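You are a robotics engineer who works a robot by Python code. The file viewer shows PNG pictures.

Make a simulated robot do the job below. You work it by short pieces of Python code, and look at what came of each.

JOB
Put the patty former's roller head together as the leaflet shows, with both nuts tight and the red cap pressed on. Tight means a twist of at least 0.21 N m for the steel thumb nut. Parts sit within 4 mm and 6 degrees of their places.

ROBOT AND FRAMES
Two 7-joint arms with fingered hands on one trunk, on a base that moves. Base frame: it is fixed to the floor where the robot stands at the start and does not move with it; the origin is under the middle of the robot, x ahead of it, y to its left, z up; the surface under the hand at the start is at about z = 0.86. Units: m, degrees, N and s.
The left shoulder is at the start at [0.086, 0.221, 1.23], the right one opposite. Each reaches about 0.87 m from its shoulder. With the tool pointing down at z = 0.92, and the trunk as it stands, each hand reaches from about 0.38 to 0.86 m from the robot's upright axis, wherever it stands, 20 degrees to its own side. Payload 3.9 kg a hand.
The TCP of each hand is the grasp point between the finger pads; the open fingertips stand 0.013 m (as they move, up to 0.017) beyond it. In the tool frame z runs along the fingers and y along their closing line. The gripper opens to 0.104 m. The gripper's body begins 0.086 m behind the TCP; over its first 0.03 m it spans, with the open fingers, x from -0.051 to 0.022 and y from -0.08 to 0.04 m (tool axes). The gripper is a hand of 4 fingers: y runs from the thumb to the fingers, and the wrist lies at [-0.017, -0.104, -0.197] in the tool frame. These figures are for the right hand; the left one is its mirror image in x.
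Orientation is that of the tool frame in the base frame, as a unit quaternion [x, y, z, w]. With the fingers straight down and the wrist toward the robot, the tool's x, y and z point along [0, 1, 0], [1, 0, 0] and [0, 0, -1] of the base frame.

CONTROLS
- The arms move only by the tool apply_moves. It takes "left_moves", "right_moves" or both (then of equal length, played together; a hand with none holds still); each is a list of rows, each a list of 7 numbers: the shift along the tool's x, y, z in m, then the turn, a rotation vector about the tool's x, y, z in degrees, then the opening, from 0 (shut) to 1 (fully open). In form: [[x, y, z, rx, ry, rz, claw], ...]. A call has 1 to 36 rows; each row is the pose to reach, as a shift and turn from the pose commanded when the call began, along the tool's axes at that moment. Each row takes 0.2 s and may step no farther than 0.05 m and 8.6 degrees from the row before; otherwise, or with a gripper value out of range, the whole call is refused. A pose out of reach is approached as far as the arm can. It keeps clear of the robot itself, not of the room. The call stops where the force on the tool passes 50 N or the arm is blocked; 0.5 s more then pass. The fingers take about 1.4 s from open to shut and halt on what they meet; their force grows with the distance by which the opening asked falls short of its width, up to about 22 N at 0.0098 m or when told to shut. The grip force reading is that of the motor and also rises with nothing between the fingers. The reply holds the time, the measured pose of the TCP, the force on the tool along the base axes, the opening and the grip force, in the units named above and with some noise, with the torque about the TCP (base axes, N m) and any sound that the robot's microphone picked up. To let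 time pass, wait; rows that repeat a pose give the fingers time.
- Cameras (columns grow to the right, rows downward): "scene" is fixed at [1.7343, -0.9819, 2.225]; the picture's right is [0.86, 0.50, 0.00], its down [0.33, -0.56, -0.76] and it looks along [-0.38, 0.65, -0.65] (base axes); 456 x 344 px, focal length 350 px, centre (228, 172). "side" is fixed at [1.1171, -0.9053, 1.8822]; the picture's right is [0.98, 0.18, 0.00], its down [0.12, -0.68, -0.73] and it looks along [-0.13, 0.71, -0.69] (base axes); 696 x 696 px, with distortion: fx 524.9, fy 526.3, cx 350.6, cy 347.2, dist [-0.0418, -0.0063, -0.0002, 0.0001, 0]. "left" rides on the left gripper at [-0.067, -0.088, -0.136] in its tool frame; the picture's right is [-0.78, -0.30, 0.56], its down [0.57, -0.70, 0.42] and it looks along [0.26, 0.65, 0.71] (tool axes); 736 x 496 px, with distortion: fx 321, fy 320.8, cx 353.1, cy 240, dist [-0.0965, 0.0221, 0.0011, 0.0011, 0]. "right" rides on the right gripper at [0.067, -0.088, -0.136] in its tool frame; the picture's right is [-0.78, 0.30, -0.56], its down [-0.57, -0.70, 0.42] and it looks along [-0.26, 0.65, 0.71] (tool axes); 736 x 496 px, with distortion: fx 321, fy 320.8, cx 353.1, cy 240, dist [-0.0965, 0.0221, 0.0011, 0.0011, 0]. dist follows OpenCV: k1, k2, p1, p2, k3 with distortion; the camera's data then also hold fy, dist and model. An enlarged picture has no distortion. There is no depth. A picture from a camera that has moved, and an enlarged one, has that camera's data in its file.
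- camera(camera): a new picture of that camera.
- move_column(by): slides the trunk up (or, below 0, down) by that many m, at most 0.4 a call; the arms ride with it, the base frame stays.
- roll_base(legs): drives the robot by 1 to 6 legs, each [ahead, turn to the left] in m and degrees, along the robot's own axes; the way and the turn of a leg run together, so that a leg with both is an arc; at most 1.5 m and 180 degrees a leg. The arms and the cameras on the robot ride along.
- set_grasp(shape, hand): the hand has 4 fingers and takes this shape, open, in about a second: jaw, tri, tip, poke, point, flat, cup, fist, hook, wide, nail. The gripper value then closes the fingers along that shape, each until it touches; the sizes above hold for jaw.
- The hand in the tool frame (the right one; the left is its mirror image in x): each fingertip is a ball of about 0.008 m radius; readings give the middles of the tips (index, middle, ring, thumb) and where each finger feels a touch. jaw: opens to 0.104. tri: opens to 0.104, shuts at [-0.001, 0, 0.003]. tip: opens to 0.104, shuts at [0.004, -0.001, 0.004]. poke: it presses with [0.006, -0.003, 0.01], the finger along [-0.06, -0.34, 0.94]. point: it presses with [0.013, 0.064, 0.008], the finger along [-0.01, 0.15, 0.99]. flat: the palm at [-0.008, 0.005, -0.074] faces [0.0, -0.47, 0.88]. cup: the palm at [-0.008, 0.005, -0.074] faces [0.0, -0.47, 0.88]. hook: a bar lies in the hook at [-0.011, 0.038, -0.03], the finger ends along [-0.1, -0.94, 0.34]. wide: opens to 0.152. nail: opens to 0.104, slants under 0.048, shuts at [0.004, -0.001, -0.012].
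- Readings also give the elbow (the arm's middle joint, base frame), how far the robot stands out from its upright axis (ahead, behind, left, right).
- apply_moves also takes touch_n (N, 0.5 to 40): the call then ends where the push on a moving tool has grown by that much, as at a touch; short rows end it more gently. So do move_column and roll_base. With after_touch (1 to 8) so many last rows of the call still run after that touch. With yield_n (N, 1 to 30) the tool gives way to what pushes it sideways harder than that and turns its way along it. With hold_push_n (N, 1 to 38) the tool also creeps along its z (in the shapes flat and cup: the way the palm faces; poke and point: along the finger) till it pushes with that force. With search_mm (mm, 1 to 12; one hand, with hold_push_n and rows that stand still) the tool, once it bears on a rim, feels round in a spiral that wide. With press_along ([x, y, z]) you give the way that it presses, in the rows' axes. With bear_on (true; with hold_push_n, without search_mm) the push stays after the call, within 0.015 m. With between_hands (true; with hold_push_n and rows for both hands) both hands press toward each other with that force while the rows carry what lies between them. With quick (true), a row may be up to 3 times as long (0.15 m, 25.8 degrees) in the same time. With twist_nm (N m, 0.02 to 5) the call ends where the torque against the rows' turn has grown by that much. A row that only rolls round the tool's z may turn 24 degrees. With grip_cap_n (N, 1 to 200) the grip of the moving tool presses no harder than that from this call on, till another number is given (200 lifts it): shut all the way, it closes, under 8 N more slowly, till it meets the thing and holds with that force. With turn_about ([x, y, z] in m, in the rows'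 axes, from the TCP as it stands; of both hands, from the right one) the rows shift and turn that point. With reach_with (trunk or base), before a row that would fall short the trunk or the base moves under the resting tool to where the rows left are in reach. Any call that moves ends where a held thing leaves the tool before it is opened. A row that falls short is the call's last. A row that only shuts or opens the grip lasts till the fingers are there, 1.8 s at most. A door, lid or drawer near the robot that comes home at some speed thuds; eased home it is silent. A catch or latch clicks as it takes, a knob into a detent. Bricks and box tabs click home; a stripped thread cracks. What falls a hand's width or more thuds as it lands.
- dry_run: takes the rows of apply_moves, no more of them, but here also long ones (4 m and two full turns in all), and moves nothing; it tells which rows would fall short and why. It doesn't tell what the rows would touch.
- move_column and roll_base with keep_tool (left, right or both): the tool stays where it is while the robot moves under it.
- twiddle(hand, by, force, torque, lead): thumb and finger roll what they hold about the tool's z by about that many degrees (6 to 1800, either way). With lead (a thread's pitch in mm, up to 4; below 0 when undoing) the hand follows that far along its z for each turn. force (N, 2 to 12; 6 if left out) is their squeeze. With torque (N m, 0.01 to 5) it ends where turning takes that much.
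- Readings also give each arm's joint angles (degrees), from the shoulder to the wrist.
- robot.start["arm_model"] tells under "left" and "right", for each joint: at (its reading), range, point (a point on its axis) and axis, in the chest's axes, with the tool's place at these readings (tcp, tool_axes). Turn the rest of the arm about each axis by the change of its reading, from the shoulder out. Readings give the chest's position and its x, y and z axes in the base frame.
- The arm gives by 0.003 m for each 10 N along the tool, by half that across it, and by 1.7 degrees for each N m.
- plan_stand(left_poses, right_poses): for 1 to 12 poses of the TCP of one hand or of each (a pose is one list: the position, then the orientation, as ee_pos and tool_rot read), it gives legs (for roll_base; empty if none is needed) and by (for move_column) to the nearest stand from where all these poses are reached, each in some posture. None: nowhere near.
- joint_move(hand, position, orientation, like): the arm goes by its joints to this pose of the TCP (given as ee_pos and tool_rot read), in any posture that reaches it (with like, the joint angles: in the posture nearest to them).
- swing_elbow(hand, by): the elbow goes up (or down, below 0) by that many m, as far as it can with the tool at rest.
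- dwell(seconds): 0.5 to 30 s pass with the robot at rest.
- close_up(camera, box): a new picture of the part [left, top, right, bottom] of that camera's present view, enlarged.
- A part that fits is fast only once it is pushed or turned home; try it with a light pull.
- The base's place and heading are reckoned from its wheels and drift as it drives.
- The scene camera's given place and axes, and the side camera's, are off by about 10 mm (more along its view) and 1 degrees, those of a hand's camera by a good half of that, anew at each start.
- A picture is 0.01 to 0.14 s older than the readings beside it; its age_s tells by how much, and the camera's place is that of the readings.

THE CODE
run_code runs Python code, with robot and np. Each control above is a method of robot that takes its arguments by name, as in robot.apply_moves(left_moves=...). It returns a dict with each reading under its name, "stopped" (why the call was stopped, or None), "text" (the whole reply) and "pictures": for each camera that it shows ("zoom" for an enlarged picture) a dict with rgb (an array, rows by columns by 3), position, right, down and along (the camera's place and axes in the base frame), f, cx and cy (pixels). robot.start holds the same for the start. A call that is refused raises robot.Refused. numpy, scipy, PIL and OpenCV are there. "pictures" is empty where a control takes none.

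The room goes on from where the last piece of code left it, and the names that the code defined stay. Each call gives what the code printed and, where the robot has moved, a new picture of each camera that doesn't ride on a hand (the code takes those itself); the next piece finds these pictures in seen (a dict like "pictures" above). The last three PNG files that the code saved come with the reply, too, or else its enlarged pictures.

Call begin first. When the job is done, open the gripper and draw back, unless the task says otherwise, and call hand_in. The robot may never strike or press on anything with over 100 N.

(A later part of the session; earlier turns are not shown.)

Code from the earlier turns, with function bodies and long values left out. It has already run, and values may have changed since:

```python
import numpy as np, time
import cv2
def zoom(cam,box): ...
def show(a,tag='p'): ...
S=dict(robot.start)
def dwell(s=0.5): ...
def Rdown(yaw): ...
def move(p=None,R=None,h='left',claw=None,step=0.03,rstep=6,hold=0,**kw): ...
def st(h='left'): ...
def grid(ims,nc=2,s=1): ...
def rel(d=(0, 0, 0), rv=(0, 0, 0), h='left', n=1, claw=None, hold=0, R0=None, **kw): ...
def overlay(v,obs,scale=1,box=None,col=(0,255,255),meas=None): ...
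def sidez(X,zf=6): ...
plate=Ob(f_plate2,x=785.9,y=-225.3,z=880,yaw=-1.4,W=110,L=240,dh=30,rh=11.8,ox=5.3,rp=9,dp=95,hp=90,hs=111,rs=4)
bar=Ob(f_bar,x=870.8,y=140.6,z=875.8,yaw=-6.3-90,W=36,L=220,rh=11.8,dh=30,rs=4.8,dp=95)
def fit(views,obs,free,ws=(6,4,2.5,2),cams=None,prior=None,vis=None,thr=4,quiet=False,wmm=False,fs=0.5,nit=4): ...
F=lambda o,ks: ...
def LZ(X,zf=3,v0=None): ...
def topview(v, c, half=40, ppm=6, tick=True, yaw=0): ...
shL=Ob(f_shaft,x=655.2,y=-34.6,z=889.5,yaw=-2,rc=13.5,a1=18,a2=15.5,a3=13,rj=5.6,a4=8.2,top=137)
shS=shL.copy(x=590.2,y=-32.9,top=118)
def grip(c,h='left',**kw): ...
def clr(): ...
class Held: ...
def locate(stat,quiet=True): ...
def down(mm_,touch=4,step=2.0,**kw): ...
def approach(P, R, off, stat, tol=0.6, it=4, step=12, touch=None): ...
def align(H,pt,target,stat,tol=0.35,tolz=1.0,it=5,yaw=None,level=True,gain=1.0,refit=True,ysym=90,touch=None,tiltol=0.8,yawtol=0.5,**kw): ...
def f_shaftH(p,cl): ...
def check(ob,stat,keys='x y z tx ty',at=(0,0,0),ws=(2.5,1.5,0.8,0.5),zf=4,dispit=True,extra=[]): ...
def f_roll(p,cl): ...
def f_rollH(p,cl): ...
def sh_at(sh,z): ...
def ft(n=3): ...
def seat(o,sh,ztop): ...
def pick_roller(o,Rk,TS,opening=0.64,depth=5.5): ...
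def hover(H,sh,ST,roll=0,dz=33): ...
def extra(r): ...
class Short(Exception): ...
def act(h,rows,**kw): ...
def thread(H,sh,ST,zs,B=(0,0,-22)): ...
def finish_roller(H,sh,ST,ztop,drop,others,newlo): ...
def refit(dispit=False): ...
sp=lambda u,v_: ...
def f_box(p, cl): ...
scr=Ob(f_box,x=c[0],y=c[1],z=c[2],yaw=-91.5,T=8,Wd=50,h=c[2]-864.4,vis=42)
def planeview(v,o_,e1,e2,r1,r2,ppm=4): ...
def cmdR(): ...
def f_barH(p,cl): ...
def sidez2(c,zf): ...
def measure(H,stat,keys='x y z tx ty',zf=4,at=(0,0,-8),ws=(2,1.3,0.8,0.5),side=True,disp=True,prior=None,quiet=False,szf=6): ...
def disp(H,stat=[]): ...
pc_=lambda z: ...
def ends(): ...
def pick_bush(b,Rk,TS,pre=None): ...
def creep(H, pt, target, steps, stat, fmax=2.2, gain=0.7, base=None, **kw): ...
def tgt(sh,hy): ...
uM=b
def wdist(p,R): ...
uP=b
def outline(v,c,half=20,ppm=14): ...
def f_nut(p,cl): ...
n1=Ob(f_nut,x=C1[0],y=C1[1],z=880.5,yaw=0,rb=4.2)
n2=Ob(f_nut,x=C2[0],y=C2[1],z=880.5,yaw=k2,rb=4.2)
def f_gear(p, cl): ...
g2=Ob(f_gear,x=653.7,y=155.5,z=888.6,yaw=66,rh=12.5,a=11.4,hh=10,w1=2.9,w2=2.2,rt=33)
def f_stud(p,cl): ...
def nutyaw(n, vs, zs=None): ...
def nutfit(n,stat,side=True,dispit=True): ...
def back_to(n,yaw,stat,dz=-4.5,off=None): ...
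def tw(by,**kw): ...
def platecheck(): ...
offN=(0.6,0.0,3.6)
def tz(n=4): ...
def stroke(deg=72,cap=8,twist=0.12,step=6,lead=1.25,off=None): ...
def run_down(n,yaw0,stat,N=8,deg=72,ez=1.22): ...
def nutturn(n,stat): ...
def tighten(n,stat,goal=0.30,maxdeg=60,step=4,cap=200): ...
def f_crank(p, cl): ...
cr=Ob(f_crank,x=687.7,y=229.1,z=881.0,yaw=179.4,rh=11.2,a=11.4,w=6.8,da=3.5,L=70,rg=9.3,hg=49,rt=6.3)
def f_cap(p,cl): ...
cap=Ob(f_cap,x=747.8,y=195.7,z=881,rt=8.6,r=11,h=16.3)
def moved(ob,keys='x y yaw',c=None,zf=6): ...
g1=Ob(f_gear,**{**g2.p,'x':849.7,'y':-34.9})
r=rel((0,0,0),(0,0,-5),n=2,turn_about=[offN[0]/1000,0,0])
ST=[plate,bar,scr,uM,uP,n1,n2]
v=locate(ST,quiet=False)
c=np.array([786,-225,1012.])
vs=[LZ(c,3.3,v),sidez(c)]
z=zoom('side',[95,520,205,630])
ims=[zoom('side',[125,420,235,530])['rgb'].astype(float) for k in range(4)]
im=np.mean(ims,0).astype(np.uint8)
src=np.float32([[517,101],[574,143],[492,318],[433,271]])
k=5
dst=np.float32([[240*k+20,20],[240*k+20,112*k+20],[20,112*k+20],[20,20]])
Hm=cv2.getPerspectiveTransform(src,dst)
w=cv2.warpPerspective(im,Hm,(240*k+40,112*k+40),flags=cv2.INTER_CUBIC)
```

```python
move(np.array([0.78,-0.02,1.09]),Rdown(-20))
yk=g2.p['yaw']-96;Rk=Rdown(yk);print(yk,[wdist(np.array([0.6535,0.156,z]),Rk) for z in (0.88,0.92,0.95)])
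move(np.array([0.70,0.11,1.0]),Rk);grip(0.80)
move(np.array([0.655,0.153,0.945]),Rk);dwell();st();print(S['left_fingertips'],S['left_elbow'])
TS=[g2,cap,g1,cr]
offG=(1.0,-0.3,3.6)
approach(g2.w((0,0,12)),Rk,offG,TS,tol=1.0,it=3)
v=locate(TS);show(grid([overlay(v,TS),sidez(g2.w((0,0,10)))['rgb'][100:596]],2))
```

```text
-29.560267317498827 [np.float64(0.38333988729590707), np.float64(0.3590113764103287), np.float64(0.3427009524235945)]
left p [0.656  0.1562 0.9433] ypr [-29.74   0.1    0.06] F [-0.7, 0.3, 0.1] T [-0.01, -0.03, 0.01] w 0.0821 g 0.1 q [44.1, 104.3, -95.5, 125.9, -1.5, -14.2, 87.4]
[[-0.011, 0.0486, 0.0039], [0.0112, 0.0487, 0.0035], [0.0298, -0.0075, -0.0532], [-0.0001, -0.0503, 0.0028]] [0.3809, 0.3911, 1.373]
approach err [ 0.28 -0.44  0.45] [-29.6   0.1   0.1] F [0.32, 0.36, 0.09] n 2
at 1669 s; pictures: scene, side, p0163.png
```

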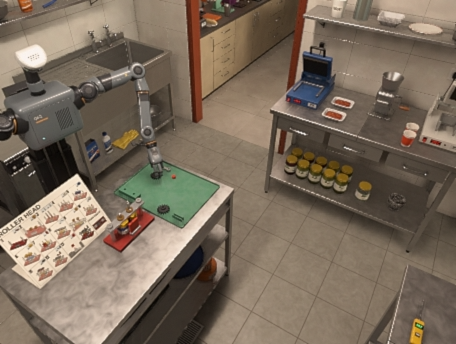

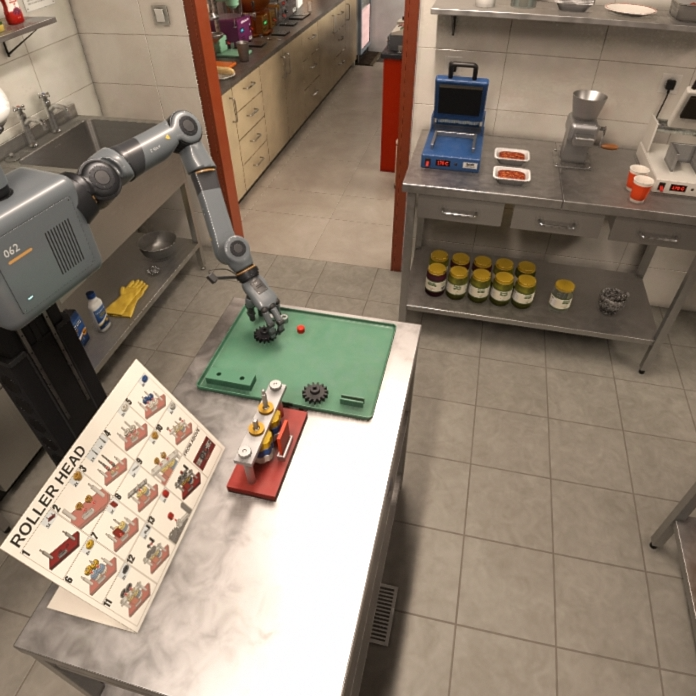

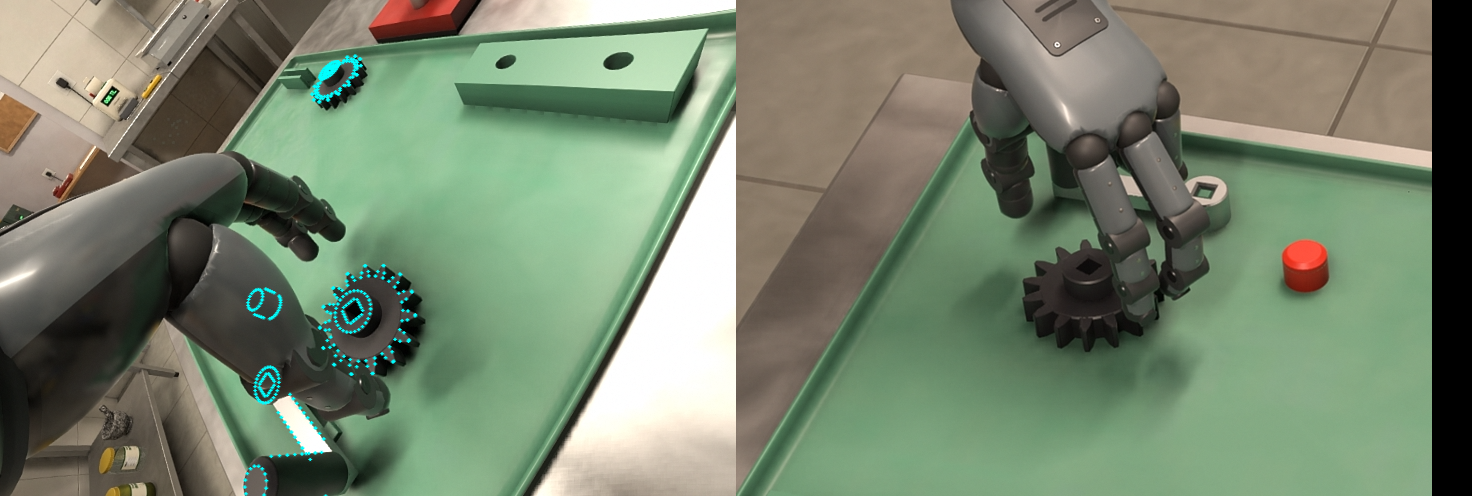

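```python
offG=(0.4,-0.5,3.6)
approach(g2.w((0,0,-8)),Rk,offG,TS,tol=1.0,it=2,step=8)
t,Rt=approach(g2.w((0,0,-15.8)),Rk,offG,TS,tol=0.7,touch=3.5,step=4)
H=Held(g2,t,Rt);print(H.d)
KG=dict(keys='x y z tx ty yaw',at=(0,0,-12),zf=2.6)
if abs(H.d[2]+12.2)<1.5 and np.linalg.norm(H.d[:2])<2.5:
    grip(0.0,grip_cap_n=10);dwell();print(S['left_gripper_width'],S['left_grasp_force'],S.get('left_touch'),S['left_mean force'])
    rel((0,0,0.02),n=4);dwell(1);st();print(S['left_mean force'])
    measure(H,[g1,cr],**KG);print(H.d,g2.p)
```

```text
approach err [0.71 0.5  0.2 ] [-29.6   0.1   0. ] F [-0.31, -0.2, -0.08] n 2
approach err [-0.01  0.34  0.35] [-29.6   0.    0.1] F [-0.13, -0.32, -0.15] n 1
[  0.7021  -0.6832 -12.5471]
0.0556 10.0 [[-0.0117, 0.03, 0.0044], [0.0136, 0.03, 0.0042], None, [0.0, -0.0334, 0.0031]] [-0.03, 0.26, 0.13]
left p [0.6552 0.1551 0.8973] ypr [-29.74   0.1    0.06] F [-0.2, -0.6, -0.6] T [0.03, 0.0, 0.02] w 0.0556 g 9.7 q [36.3, 97.6, -91.3, 118.2, -15.3, -13.6, 99.3]
[0.05, 0.01, -0.4]
x=654.30(0.05) y=155.88(0.03) z=910.98(0.05) tx=0.34(0.13) ty=0.12(0.11) yaw=67.07(0.08)
  med px 0.28 [(0, 87, 138), (1, 71, 138)]
    (moved in hand: mm [-0.1  0.8  0.4] deg [ 0.3  0.2 -0.7] )
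[  0.5648   0.1311 -12.1165] {'yaw': 67.07329939761239, 'tx': 0.3437863768782604, 'ty': 0.12281242246422751, 'x': 654.302084305784, 'y': 155.87686386995648, 'z': 910.9809126945698, 'rh': 12.137909519177473, 'a': 11.448065059929515, 'hh': 12.043274818894684, 'w1': 3.0057179139302903, 'w2': 2.409898574902465, 'rt': 33.34176473066586}
at 1678 s; pictures: scene, side, p0164.png
```

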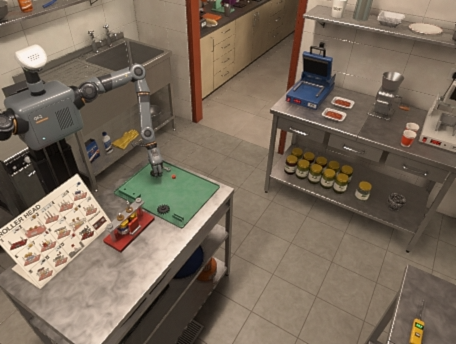

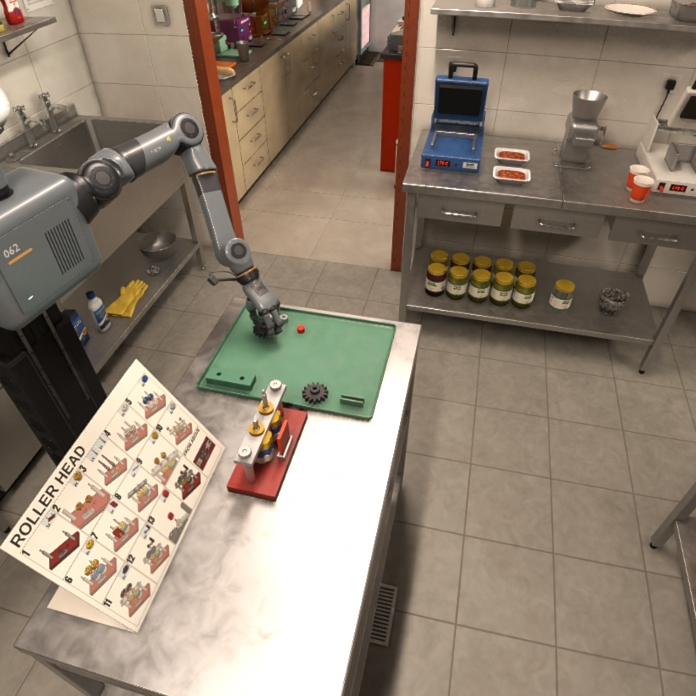

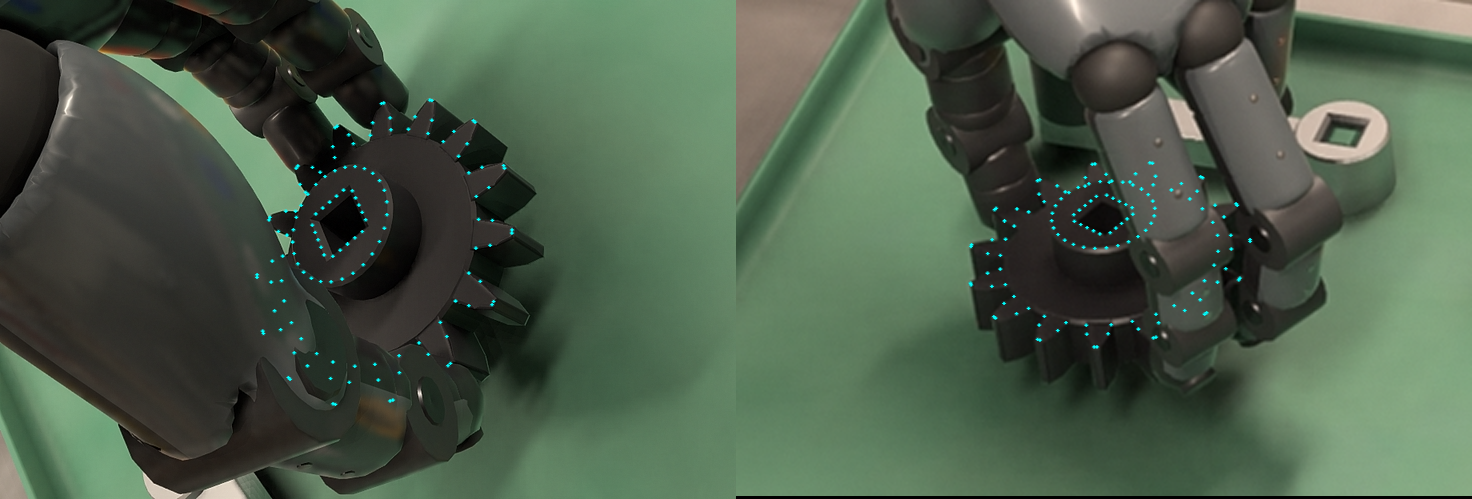

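```python
move(np.array([0.67,0.14,0.95]),Rk)
move(np.array([0.73,0.08,1.02]),Rdown(-25))
move(np.array([0.77,-0.02,1.09]),Rdown(-20))
move(np.array([0.7865,-0.195,1.09]),Rdown(-7.5));dwell();st();print(S['left_elbow'])
ST=[plate,bar,scr,uM,n2]
measure(H,ST,**KG)
c=np.array([786,-200,1020.]);vs=[LZ(c,3.3,H.v),sidez(c)]
fit(vs,[shL],F(shL,'x y yaw'),ws=(1.0,0.6,0.4),wmm=True,fs=0.7)
GB=(0,0,-26)
e=align(H,GB,sh_at(shL,1045),ST,tol=0.5,tolz=1,it=5,gain=0.9,tiltol=0.9,yaw=90.0,yawtol=0.8,**KG)
disp(H,[shL]);print(g2.p)
```

```text
left p [ 0.7866 -0.1972  1.0901] ypr [-7.54 -0.34 -0.3 ] F [0.5, -0.2, -0.6] T [0.0, -0.01, 0.02] w 0.0553 g 10.2 q [89.5, 45.3, -92.9, 104.0, 53.2, -67.5, 93.6]
[0.5846, 0.1635, 1.3651]
x=786.08(0.04) y=-196.17(0.04) z=1102.32(0.05) tx=0.28(0.12) ty=0.07(0.11) yaw=89.50(0.07)
  med px 0.46 [(0, 87, 138), (1, 69, 138)]
x=786.74(0.05) y=-194.95(0.04) yaw=91.49(0.58)
  med px 0.13 [(0, 22, 27), (1, 24, 27)]
  0 err [  0.88   1.   -31.38] rot [-0.33  0.03  0.57] F [-0.14, 0.24, -0.65]
  1 err [ 1.8  -1.2  -2.35] rot [-0.24 -0.05  0.53] F [-0.07, 0.25, -0.36]
  2 err [0.65 0.49 0.03] rot [-0.24 -0.03  0.49] F [-0.03, 0.05, -0.33]
  3 err [-0.23 -0.47 -0.22] rot [-0.29 -0.04  0.49] F [-0.01, 0.29, -0.57]
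  4 err [-0.41 -0.3   0.25] rot [-0.26  0.01  0.47] F [-0.53, 0.28, -0.4]
  5 err [ 0.02  0.57 -0.17] rot [-0.14  0.01  0.52] F [0.35, 0.36, 0.14]
{'yaw': 89.48194930409872, 'tx': 0.1384115105902597, 'ty': -0.012995000861368048, 'x': 786.81720020514, 'y': -195.64871280756455, 'z': 1071.1723195474763, 'rh': 12.137909519177473, 'a': 11.448065059929515, 'hh': 12.043274818894684, 'w1': 3.0057179139302903, 'w2': 2.409898574902465, 'rt': 33.34176473066586}
at 1689 s; pictures: scene, side, p0165.png, p0166.png
```

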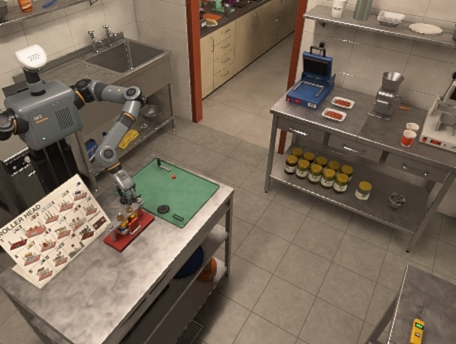

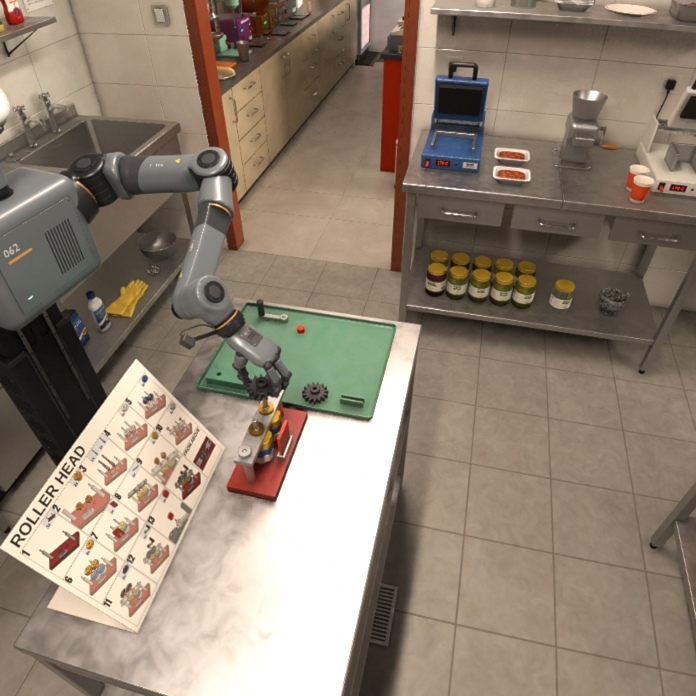

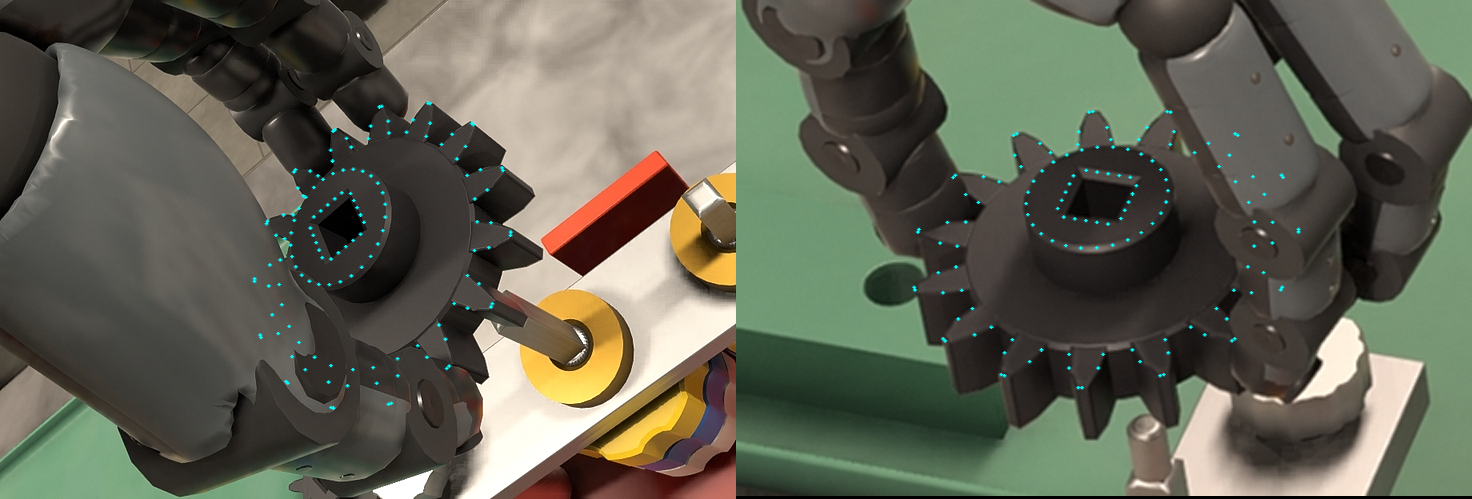

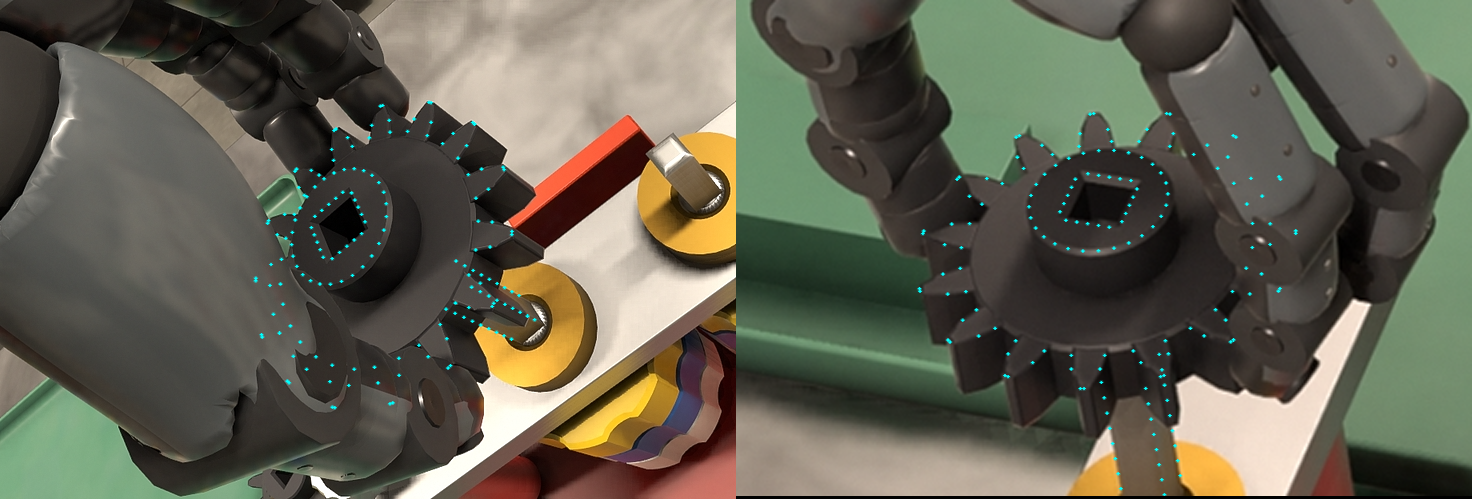

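```python
dwell(1.0);F0=np.array(S['left_mean force'])
tL=lambda z: sh_at(shL,z)[:2]
r=creep(H,GB,tL,[4,4,3,2.5,2,2,3,5,8],ST,fmax=2.2,base=F0,gain=0.6,**KG);print(r)
disp(H,[]);st()
```

```text
(moved in hand: mm [ 0.3 -0.4 -0.4] deg [-0.6  0.5  0.6] )
  z 1042.0 off [-0.31  0.65] tilt [ 0.5 -0.7] yaw 88.9 dF [ 0.3  0.4 -0.2]
    (moved in hand: mm [-0.4  0.1  0.1] deg [-0.   0.4 -0.8] )
  z 1037.3 off [-0.01  0.54] tilt [ 0.9 -0.7] yaw 89.7 dF [0.  0.  0.1]
  z 1035.2 off [0.89 0.36] tilt [ 0.9 -0.7] yaw 89.7 dF [ 0.4  0.2 -0.3]
  z 1031.8 off [ 0.1  -0.41] tilt [ 0.9 -0.8] yaw 89.7 dF [ 0.3  0.  -0.5]
  z 1029.9 off [ 0.22 -0.41] tilt [ 0.8 -0.6] yaw 89.7 dF [0.5 0.4 0.1]
  z 1027.7 off [-0.27  0.33] tilt [ 0.6 -0.7] yaw 89.8 dF [-0.1 -0.1  0.5]
    (moved in hand: mm [ 0.3  0.  -0. ] deg [0.3 0.5 0.7] )
  z 1024.6 off [-0.91 -0.31] tilt [ 1.2 -0.5] yaw 89.1 dF [ 0.4  0.8 -0.1]
  z 1019.5 off [-0.27  0.03] tilt [ 1.6 -0.4] yaw 89.7 dF [ 0.1  0.7 -0. ]
  z 1012.1 off [-0.17 -0.53] tilt [ 1.5 -0.2] yaw 89.6 dF [ 0.3  0.6 -0.1]
True
left p [ 0.7868 -0.1963  1.0257] ypr [-7.54 -0.34 -0.3 ] F [0.3, 0.4, 0.3] T [0.01, -0.01, -0.03] w 0.0557 g 10.5 q [84.8, 41.7, -97.2, 100.2, 46.4, -63.4, 97.6]
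at 1702 s; pictures: scene, side, p0167.png
```

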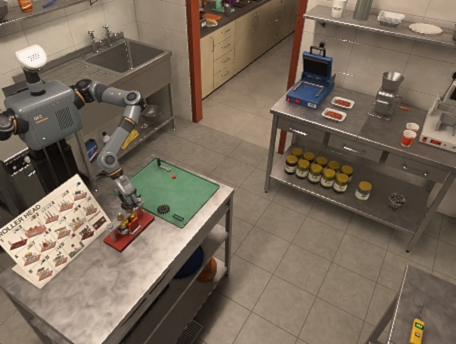

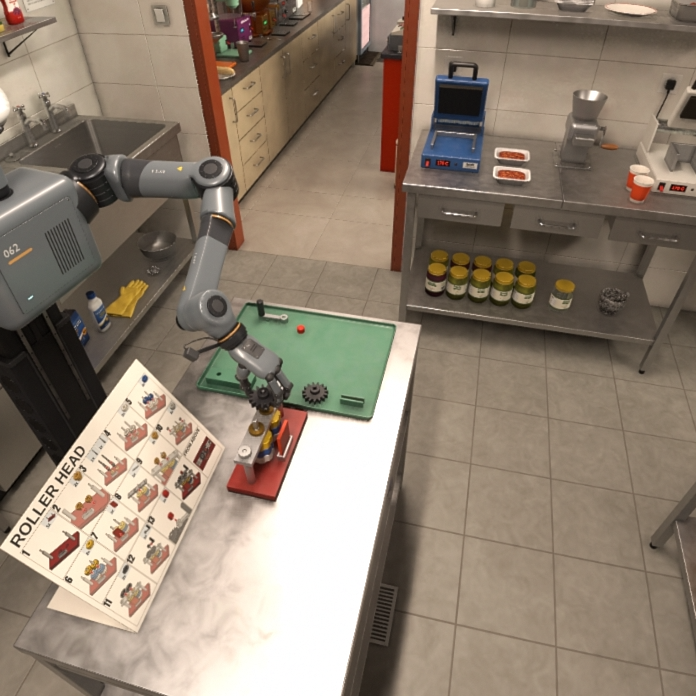

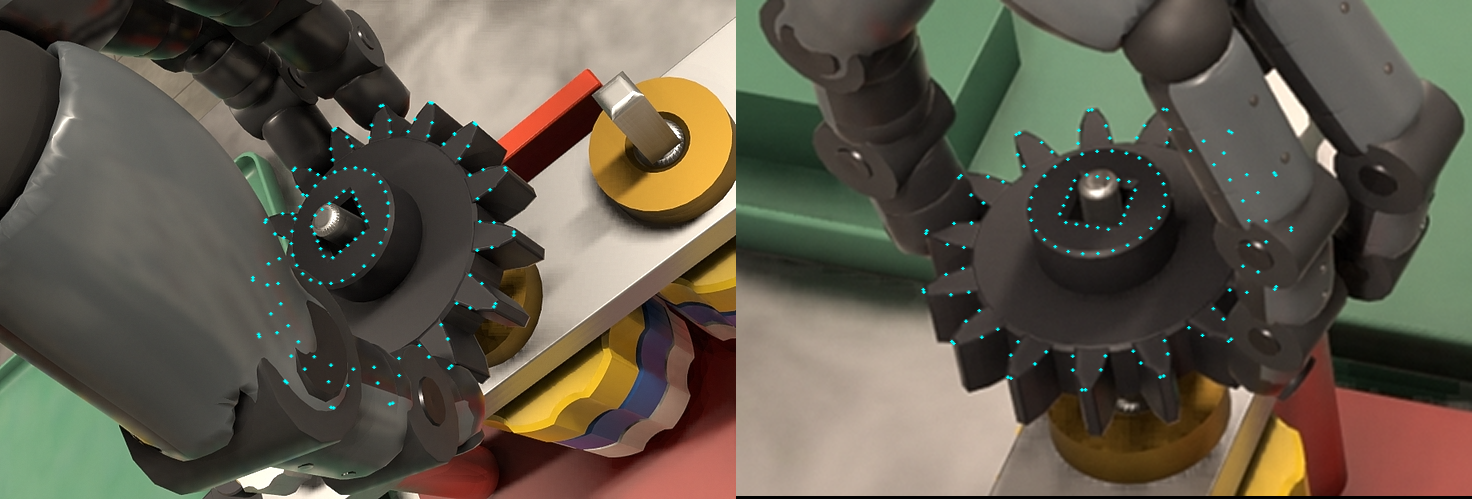

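```python
r=creep(H,GB,tL,[9,8,5,2,1.2],ST,fmax=2.2,base=F0,gain=0.6,**KG);print(r);st()
if g2.w(GB)[2]<988.5:
    grip(0.74);dwell();rel((0,0,0.085),n=8);dwell()
    ST2=[plate,bar,scr,uM,n1,n2]
    _=check(g2,ST2,keys='x y z tx ty yaw',at=(0,0,-10),zf=3.3,ws=(1.5,1,0.6,0.4));print(g2.p['z']-26-uP.p['z'])
```

```text
z 1002.8 off [ 0.15 -0.26] tilt [ 1.  -0.3] yaw 89.8 dF [0.4 0.5 0.1]
  z 995.4 off [-0.16 -0.01] tilt [ 0.5 -0.4] yaw 89.7 dF [0.3 0.4 0. ]
  z 990.4 off [0.29 0.6 ] tilt [ 0.9 -0.4] yaw 89.9 dF [0.5 0.3 0.2]
  z 988.0 off [0.42 0.31] tilt [ 0.9 -0.4] yaw 89.9 dF [-0.1  0.4 -0.1]
  z 986.8 off [0.51 0.02] tilt [ 0.8 -0.3] yaw 89.9 dF [0.2 0.4 0.2]
True
left p [ 0.7885 -0.1961  1.0003] ypr [-7.54 -0.27 -0.39] F [-1.6, 0.9, -0.4] T [-0.03, 0.01, -0.02] w 0.0551 g 9.6 q [82.2, 40.1, -98.2, 98.0, 43.6, -62.1, 98.6]
x=787.28(0.03) y=-194.78(0.03) z=1012.62(0.05) tx=-0.08(0.11) ty=0.02(0.11) yaw=89.92(0.06)
  med px 0.37 [(0, 111, 138), (1, 103, 138)]
0.01917333082622008
at 1714 s; pictures: scene, side, p0168.png
```

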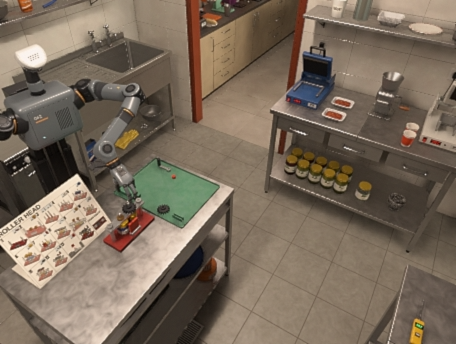

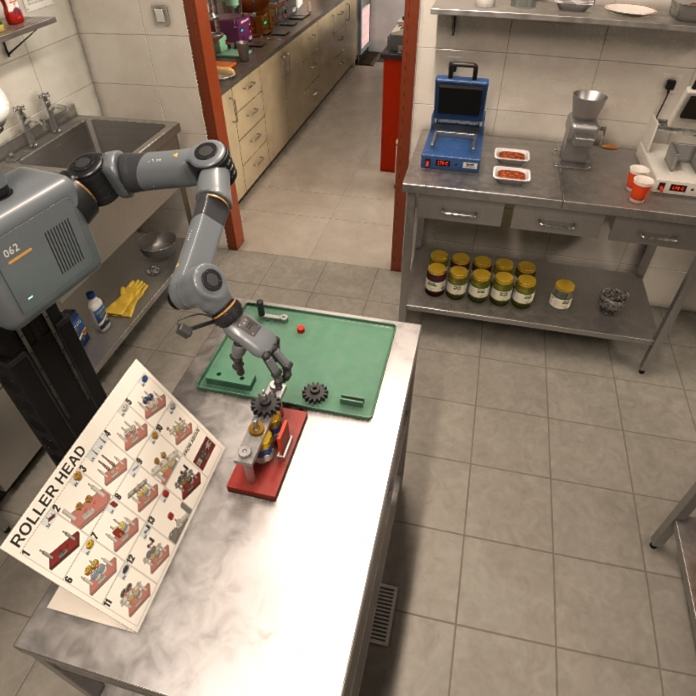

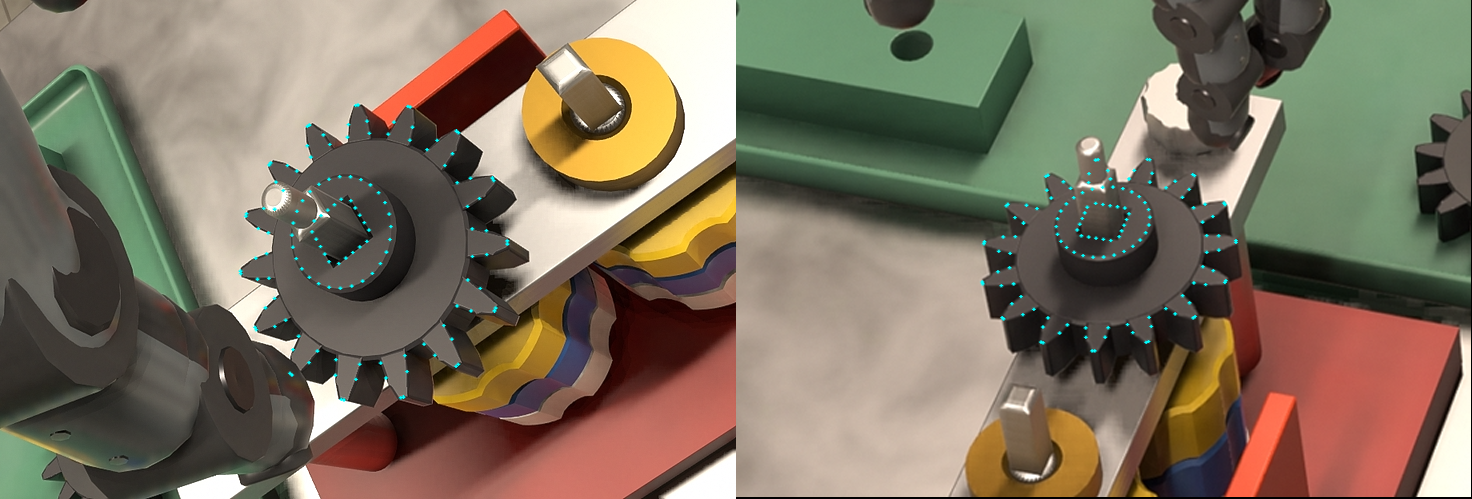

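```python
move(np.array([0.83,-0.05,1.09]),Rdown(-30))
move(np.array([0.85,-0.02,1.0]),Rdown(-60));dwell();st()
TS=[g1,plate,n1,g2]
v=locate(TS,quiet=False);vz=LZ((851,-45,876),2.5,v);vsd=sidez((851,-45,876))
fit([vz,vsd],[g1],F(g1,'x y yaw'),ws=(1.5,1,0.6),wmm=True,fs=0.7)
show(grid([topview(vz,(851,-35,876),70,5),topview(vsd,(851,-35,876),70,5)],2))
```

```text
left p [ 0.8503 -0.0176  0.9981] ypr [-60.34   0.03  -0.11] F [-0.9, 0.3, -0.4] T [0.02, 0.0, 0.01] w 0.0776 g 0.1 q [76.3, 64.3, -91.1, 90.1, 104.7, -31.0, -16.5]

  cam 0 [-0.98 -0.08 -1.19 -0.06 -0.11 -0.01]
  med px 0.25 [(0, 126, 138), (0, 110, 184), (0, 108, 114), (0, 118, 138)]
x=851.20(0.03) y=-34.51(0.03) yaw=18.24(0.07)
  med px 0.45 [(0, 122, 138), (1, 117, 138)]
at 1717 s; pictures: scene, side, p0169.png
```

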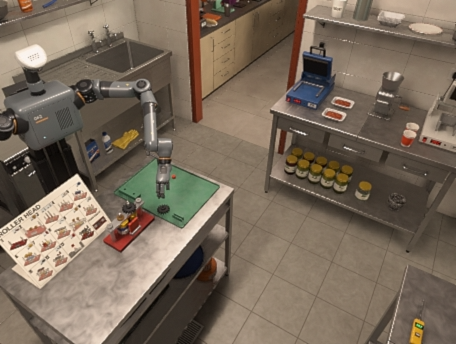

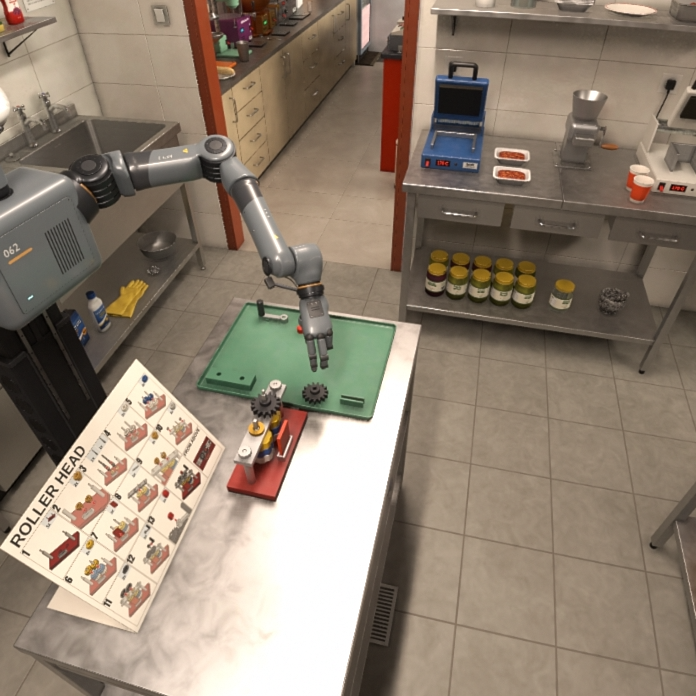

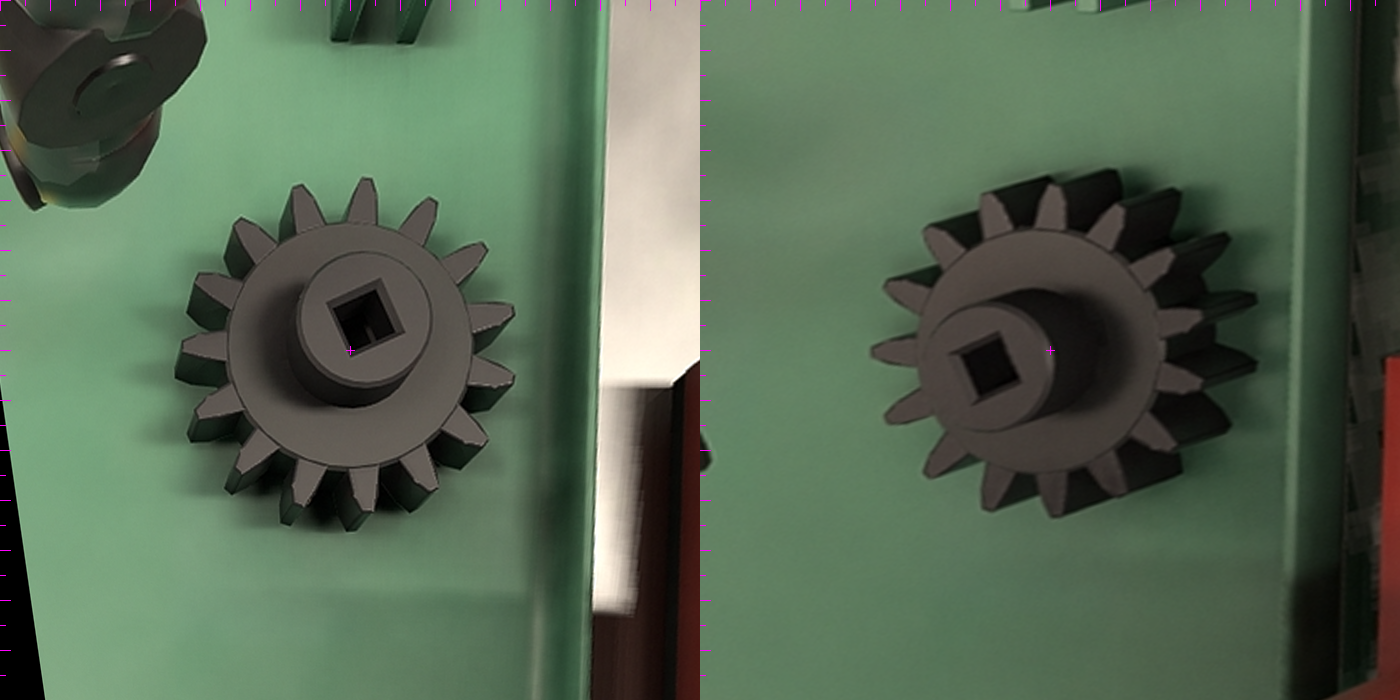

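```python
def pick_gear(g,yk,TS,KG,c=0.69,others=None):
    Rk=Rdown(yk);grip(c)
    move(g.w((0,0,40))/1000,Rk);dwell()
    approach(g.w((0,0,2)),Rk,offG,TS,tol=1.0,it=3,step=8)
    t,Rt=approach(g.w((0,0,-15.8)),Rk,offG,TS,tol=0.7,touch=3.5,step=4)
    H=Held(g,t,Rt);print(H.d)
    if not(abs(H.d[2]+12.2)<1.5 and np.linalg.norm(H.d[:2])<2.5): print('not in place');return None
    grip(0.0,grip_cap_n=10);dwell();print(S['left_gripper_width'],S['left_grasp_force'],S.get('left_touch'),S['left_mean force'])
    rel((0,0,0.025),n=4);dwell();st()
    measure(H,others,**KG);print(H.d,{k:round(float(g.p[k]),2) for k in 'x y z tx ty yaw'.split()});return H
move(np.array([0.855,-0.02,0.98]),Rdown(-6));dwell();clr();print(S['left_elbow'])
H=pick_gear(g1,g1.p['yaw']-24,[g1,plate,n1,g2],KG,others=[plate,n1,g2])
```

```text
leaflet 0.321 0.321 0.245 shafts 0.173 0.173 0.137 elbow [0.55 0.26 1.31]
[0.5485, 0.261, 1.3089]
approach err [ 0.01  0.43 -1.02] [-5.9  0.2  0. ] F [-0.21, 0.23, 0.12] n 3
approach err [ 0.    0.61 -0.14] [-5.8 -0.5  0. ] F [0.19, -0.27, -0.08] n 1
[  1.0144  -0.4561 -12.0684]
0.0532 9.8 [[-0.0105, 0.0279, 0.0039], [0.0138, 0.0282, 0.0035], None, [0.0004, -0.0335, 0.0026]] [-0.1, 0.19, 0.26]
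left p [ 0.8541 -0.0364  0.9032] ypr [-5.84 -0.49  0.02] F [-0.6, -0.2, -0.3] T [0.01, -0.03, -0.03] w 0.0529 g 10.3 q [64.8, 52.0, -96.5, 88.3, 31.5, -44.5, 91.1]
x=851.06(0.04) y=-35.14(0.04) z=915.18(0.06) tx=0.14(0.12) ty=0.39(0.11) yaw=18.97(0.07)
  med px 0.27 [(0, 73, 138), (1, 105, 138)]
    (moved in hand: mm [-0.2 -2.   0.2] deg [ 0.4  0.1 -0.8] )
[  0.8634  -2.4781 -11.8763] {'x': 851.06, 'y': -35.14, 'z': 915.18, 'tx': 0.14, 'ty': 0.39, 'yaw': 18.97}
at 1732 s; pictures: scene, side, p0170.png
```

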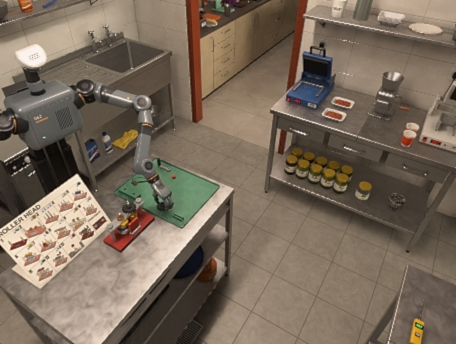

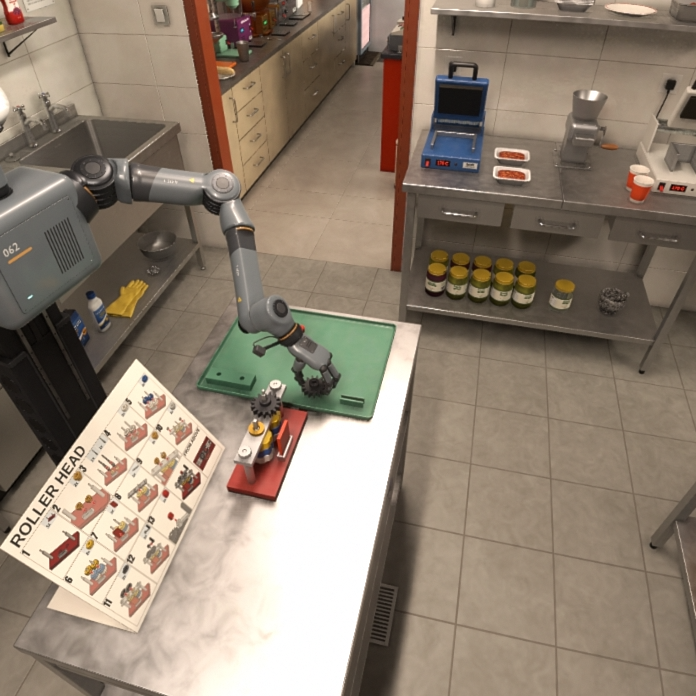

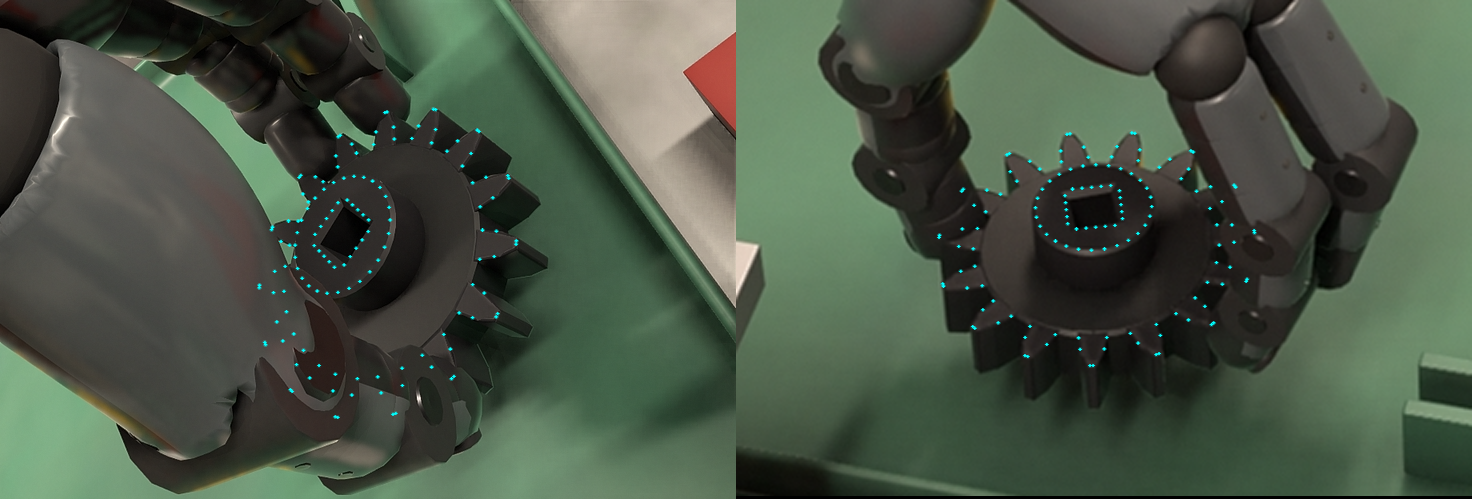

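```python
move(np.array([0.84,0.06,0.905]),Rdown(12));dwell();st();print(S['left_elbow'])
TS=[plate,n1,g2,cap]
measure(H,TS,**KG,disp=False)
gap=g1.p['z']-890.56;print(gap)
rel((0,0,-(gap-2.5)/1000),n=4);dwell();r=down(4.5,touch=2.5,step=1);st()
grip(0.72);dwell();rel((0,0,0.05),n=5);dwell()
g1.p.update(tx=0,ty=0,z=890.56)
_=check(g1,TS,keys='x y yaw',ws=(3,2,1,0.6),zf=3,at=(0,0,-12))
yk=g1.p['yaw']-96
move(g1.w((0,0,40))/1000,Rdown(yk));dwell()
H=pick_gear(g1,yk,[g1,plate,n1,g2],KG,others=[plate,n1,g2])
```

```text
left p [0.8396 0.0607 0.9076] ypr [12.02  0.27 -0.22] F [0.0, 0.6, -1.2] T [0.01, 0.01, -0.02] w 0.053 g 9.6 q [61.4, 63.2, -94.8, 96.8, 31.3, -52.7, 102.6]
[0.5298, 0.2862, 1.2757]
x=836.54(0.04) y=60.71(0.06) z=918.44(0.07) tx=-0.35(0.12) ty=1.02(0.12) yaw=37.55(0.08)
  med px 0.30 [(0, 67, 138), (1, 105, 138)]
27.88386805997095
STOPPED: stopped in row 5 (left hand): the force on the tool changed by as much as was asked; the commanded pose now li
left p [0.8384 0.0614 0.8788] ypr [11.93  0.11 -0.23] F [0.3, 0.5, 1.1] T [0.0, -0.05, -0.01] w 0.0529 g 10.1 q [58.5, 60.4, -94.8, 92.6, 28.5, -50.7, 103.9]
x=835.55(0.03) y=62.24(0.03) yaw=36.59(0.06)
  med px 0.43 [(0, 97, 138), (1, 119, 138)]
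approach err [-0.3  -0.28  0.2 ] [-59.4   0.1  -0.1] F [0.11, 0.47, -0.02] n 1
approach err [-0.79 -0.11  0.89] [-59.5   0.1  -0.2] F [0.08, 0.07, 0.51] n 4
[ -0.3906  -0.8353 -13.082 ]
0.0497 9.9 [[-0.0131, 0.026, 0.0036], [0.0124, 0.0264, 0.004], None, [-0.0003, -0.0336, 0.003]] [-0.22, 0.45, -0.17]
left p [0.8359 0.0614 0.9027] ypr [-59.51   0.17  -0.19] F [-0.4, 0.6, 0.2] T [-0.03, -0.03, -0.02] w 0.0496 g 9.8 q [83.2, 59.3, -134.4, 76.9, 25.4, 20.6, 68.9]
x=834.63(0.07) y=64.06(0.07) z=915.81(0.08) tx=0.78(0.21) ty=1.74(0.20) yaw=35.74(0.15)
  med px 0.69 [(0, 19, 138), (1, 47, 138)]
    (moved in hand: mm [ 0.3 -1.3 -0.3] deg [ 1.5 -1.2  0.9] )
[ -0.0671  -2.1603 -13.3446] {'x': 834.63, 'y': 64.06, 'z': 915.81, 'tx': 0.78, 'ty': 1.74, 'yaw': 35.74}
at 1758 s; pictures: scene, side, p0171.png, p0172.png
```

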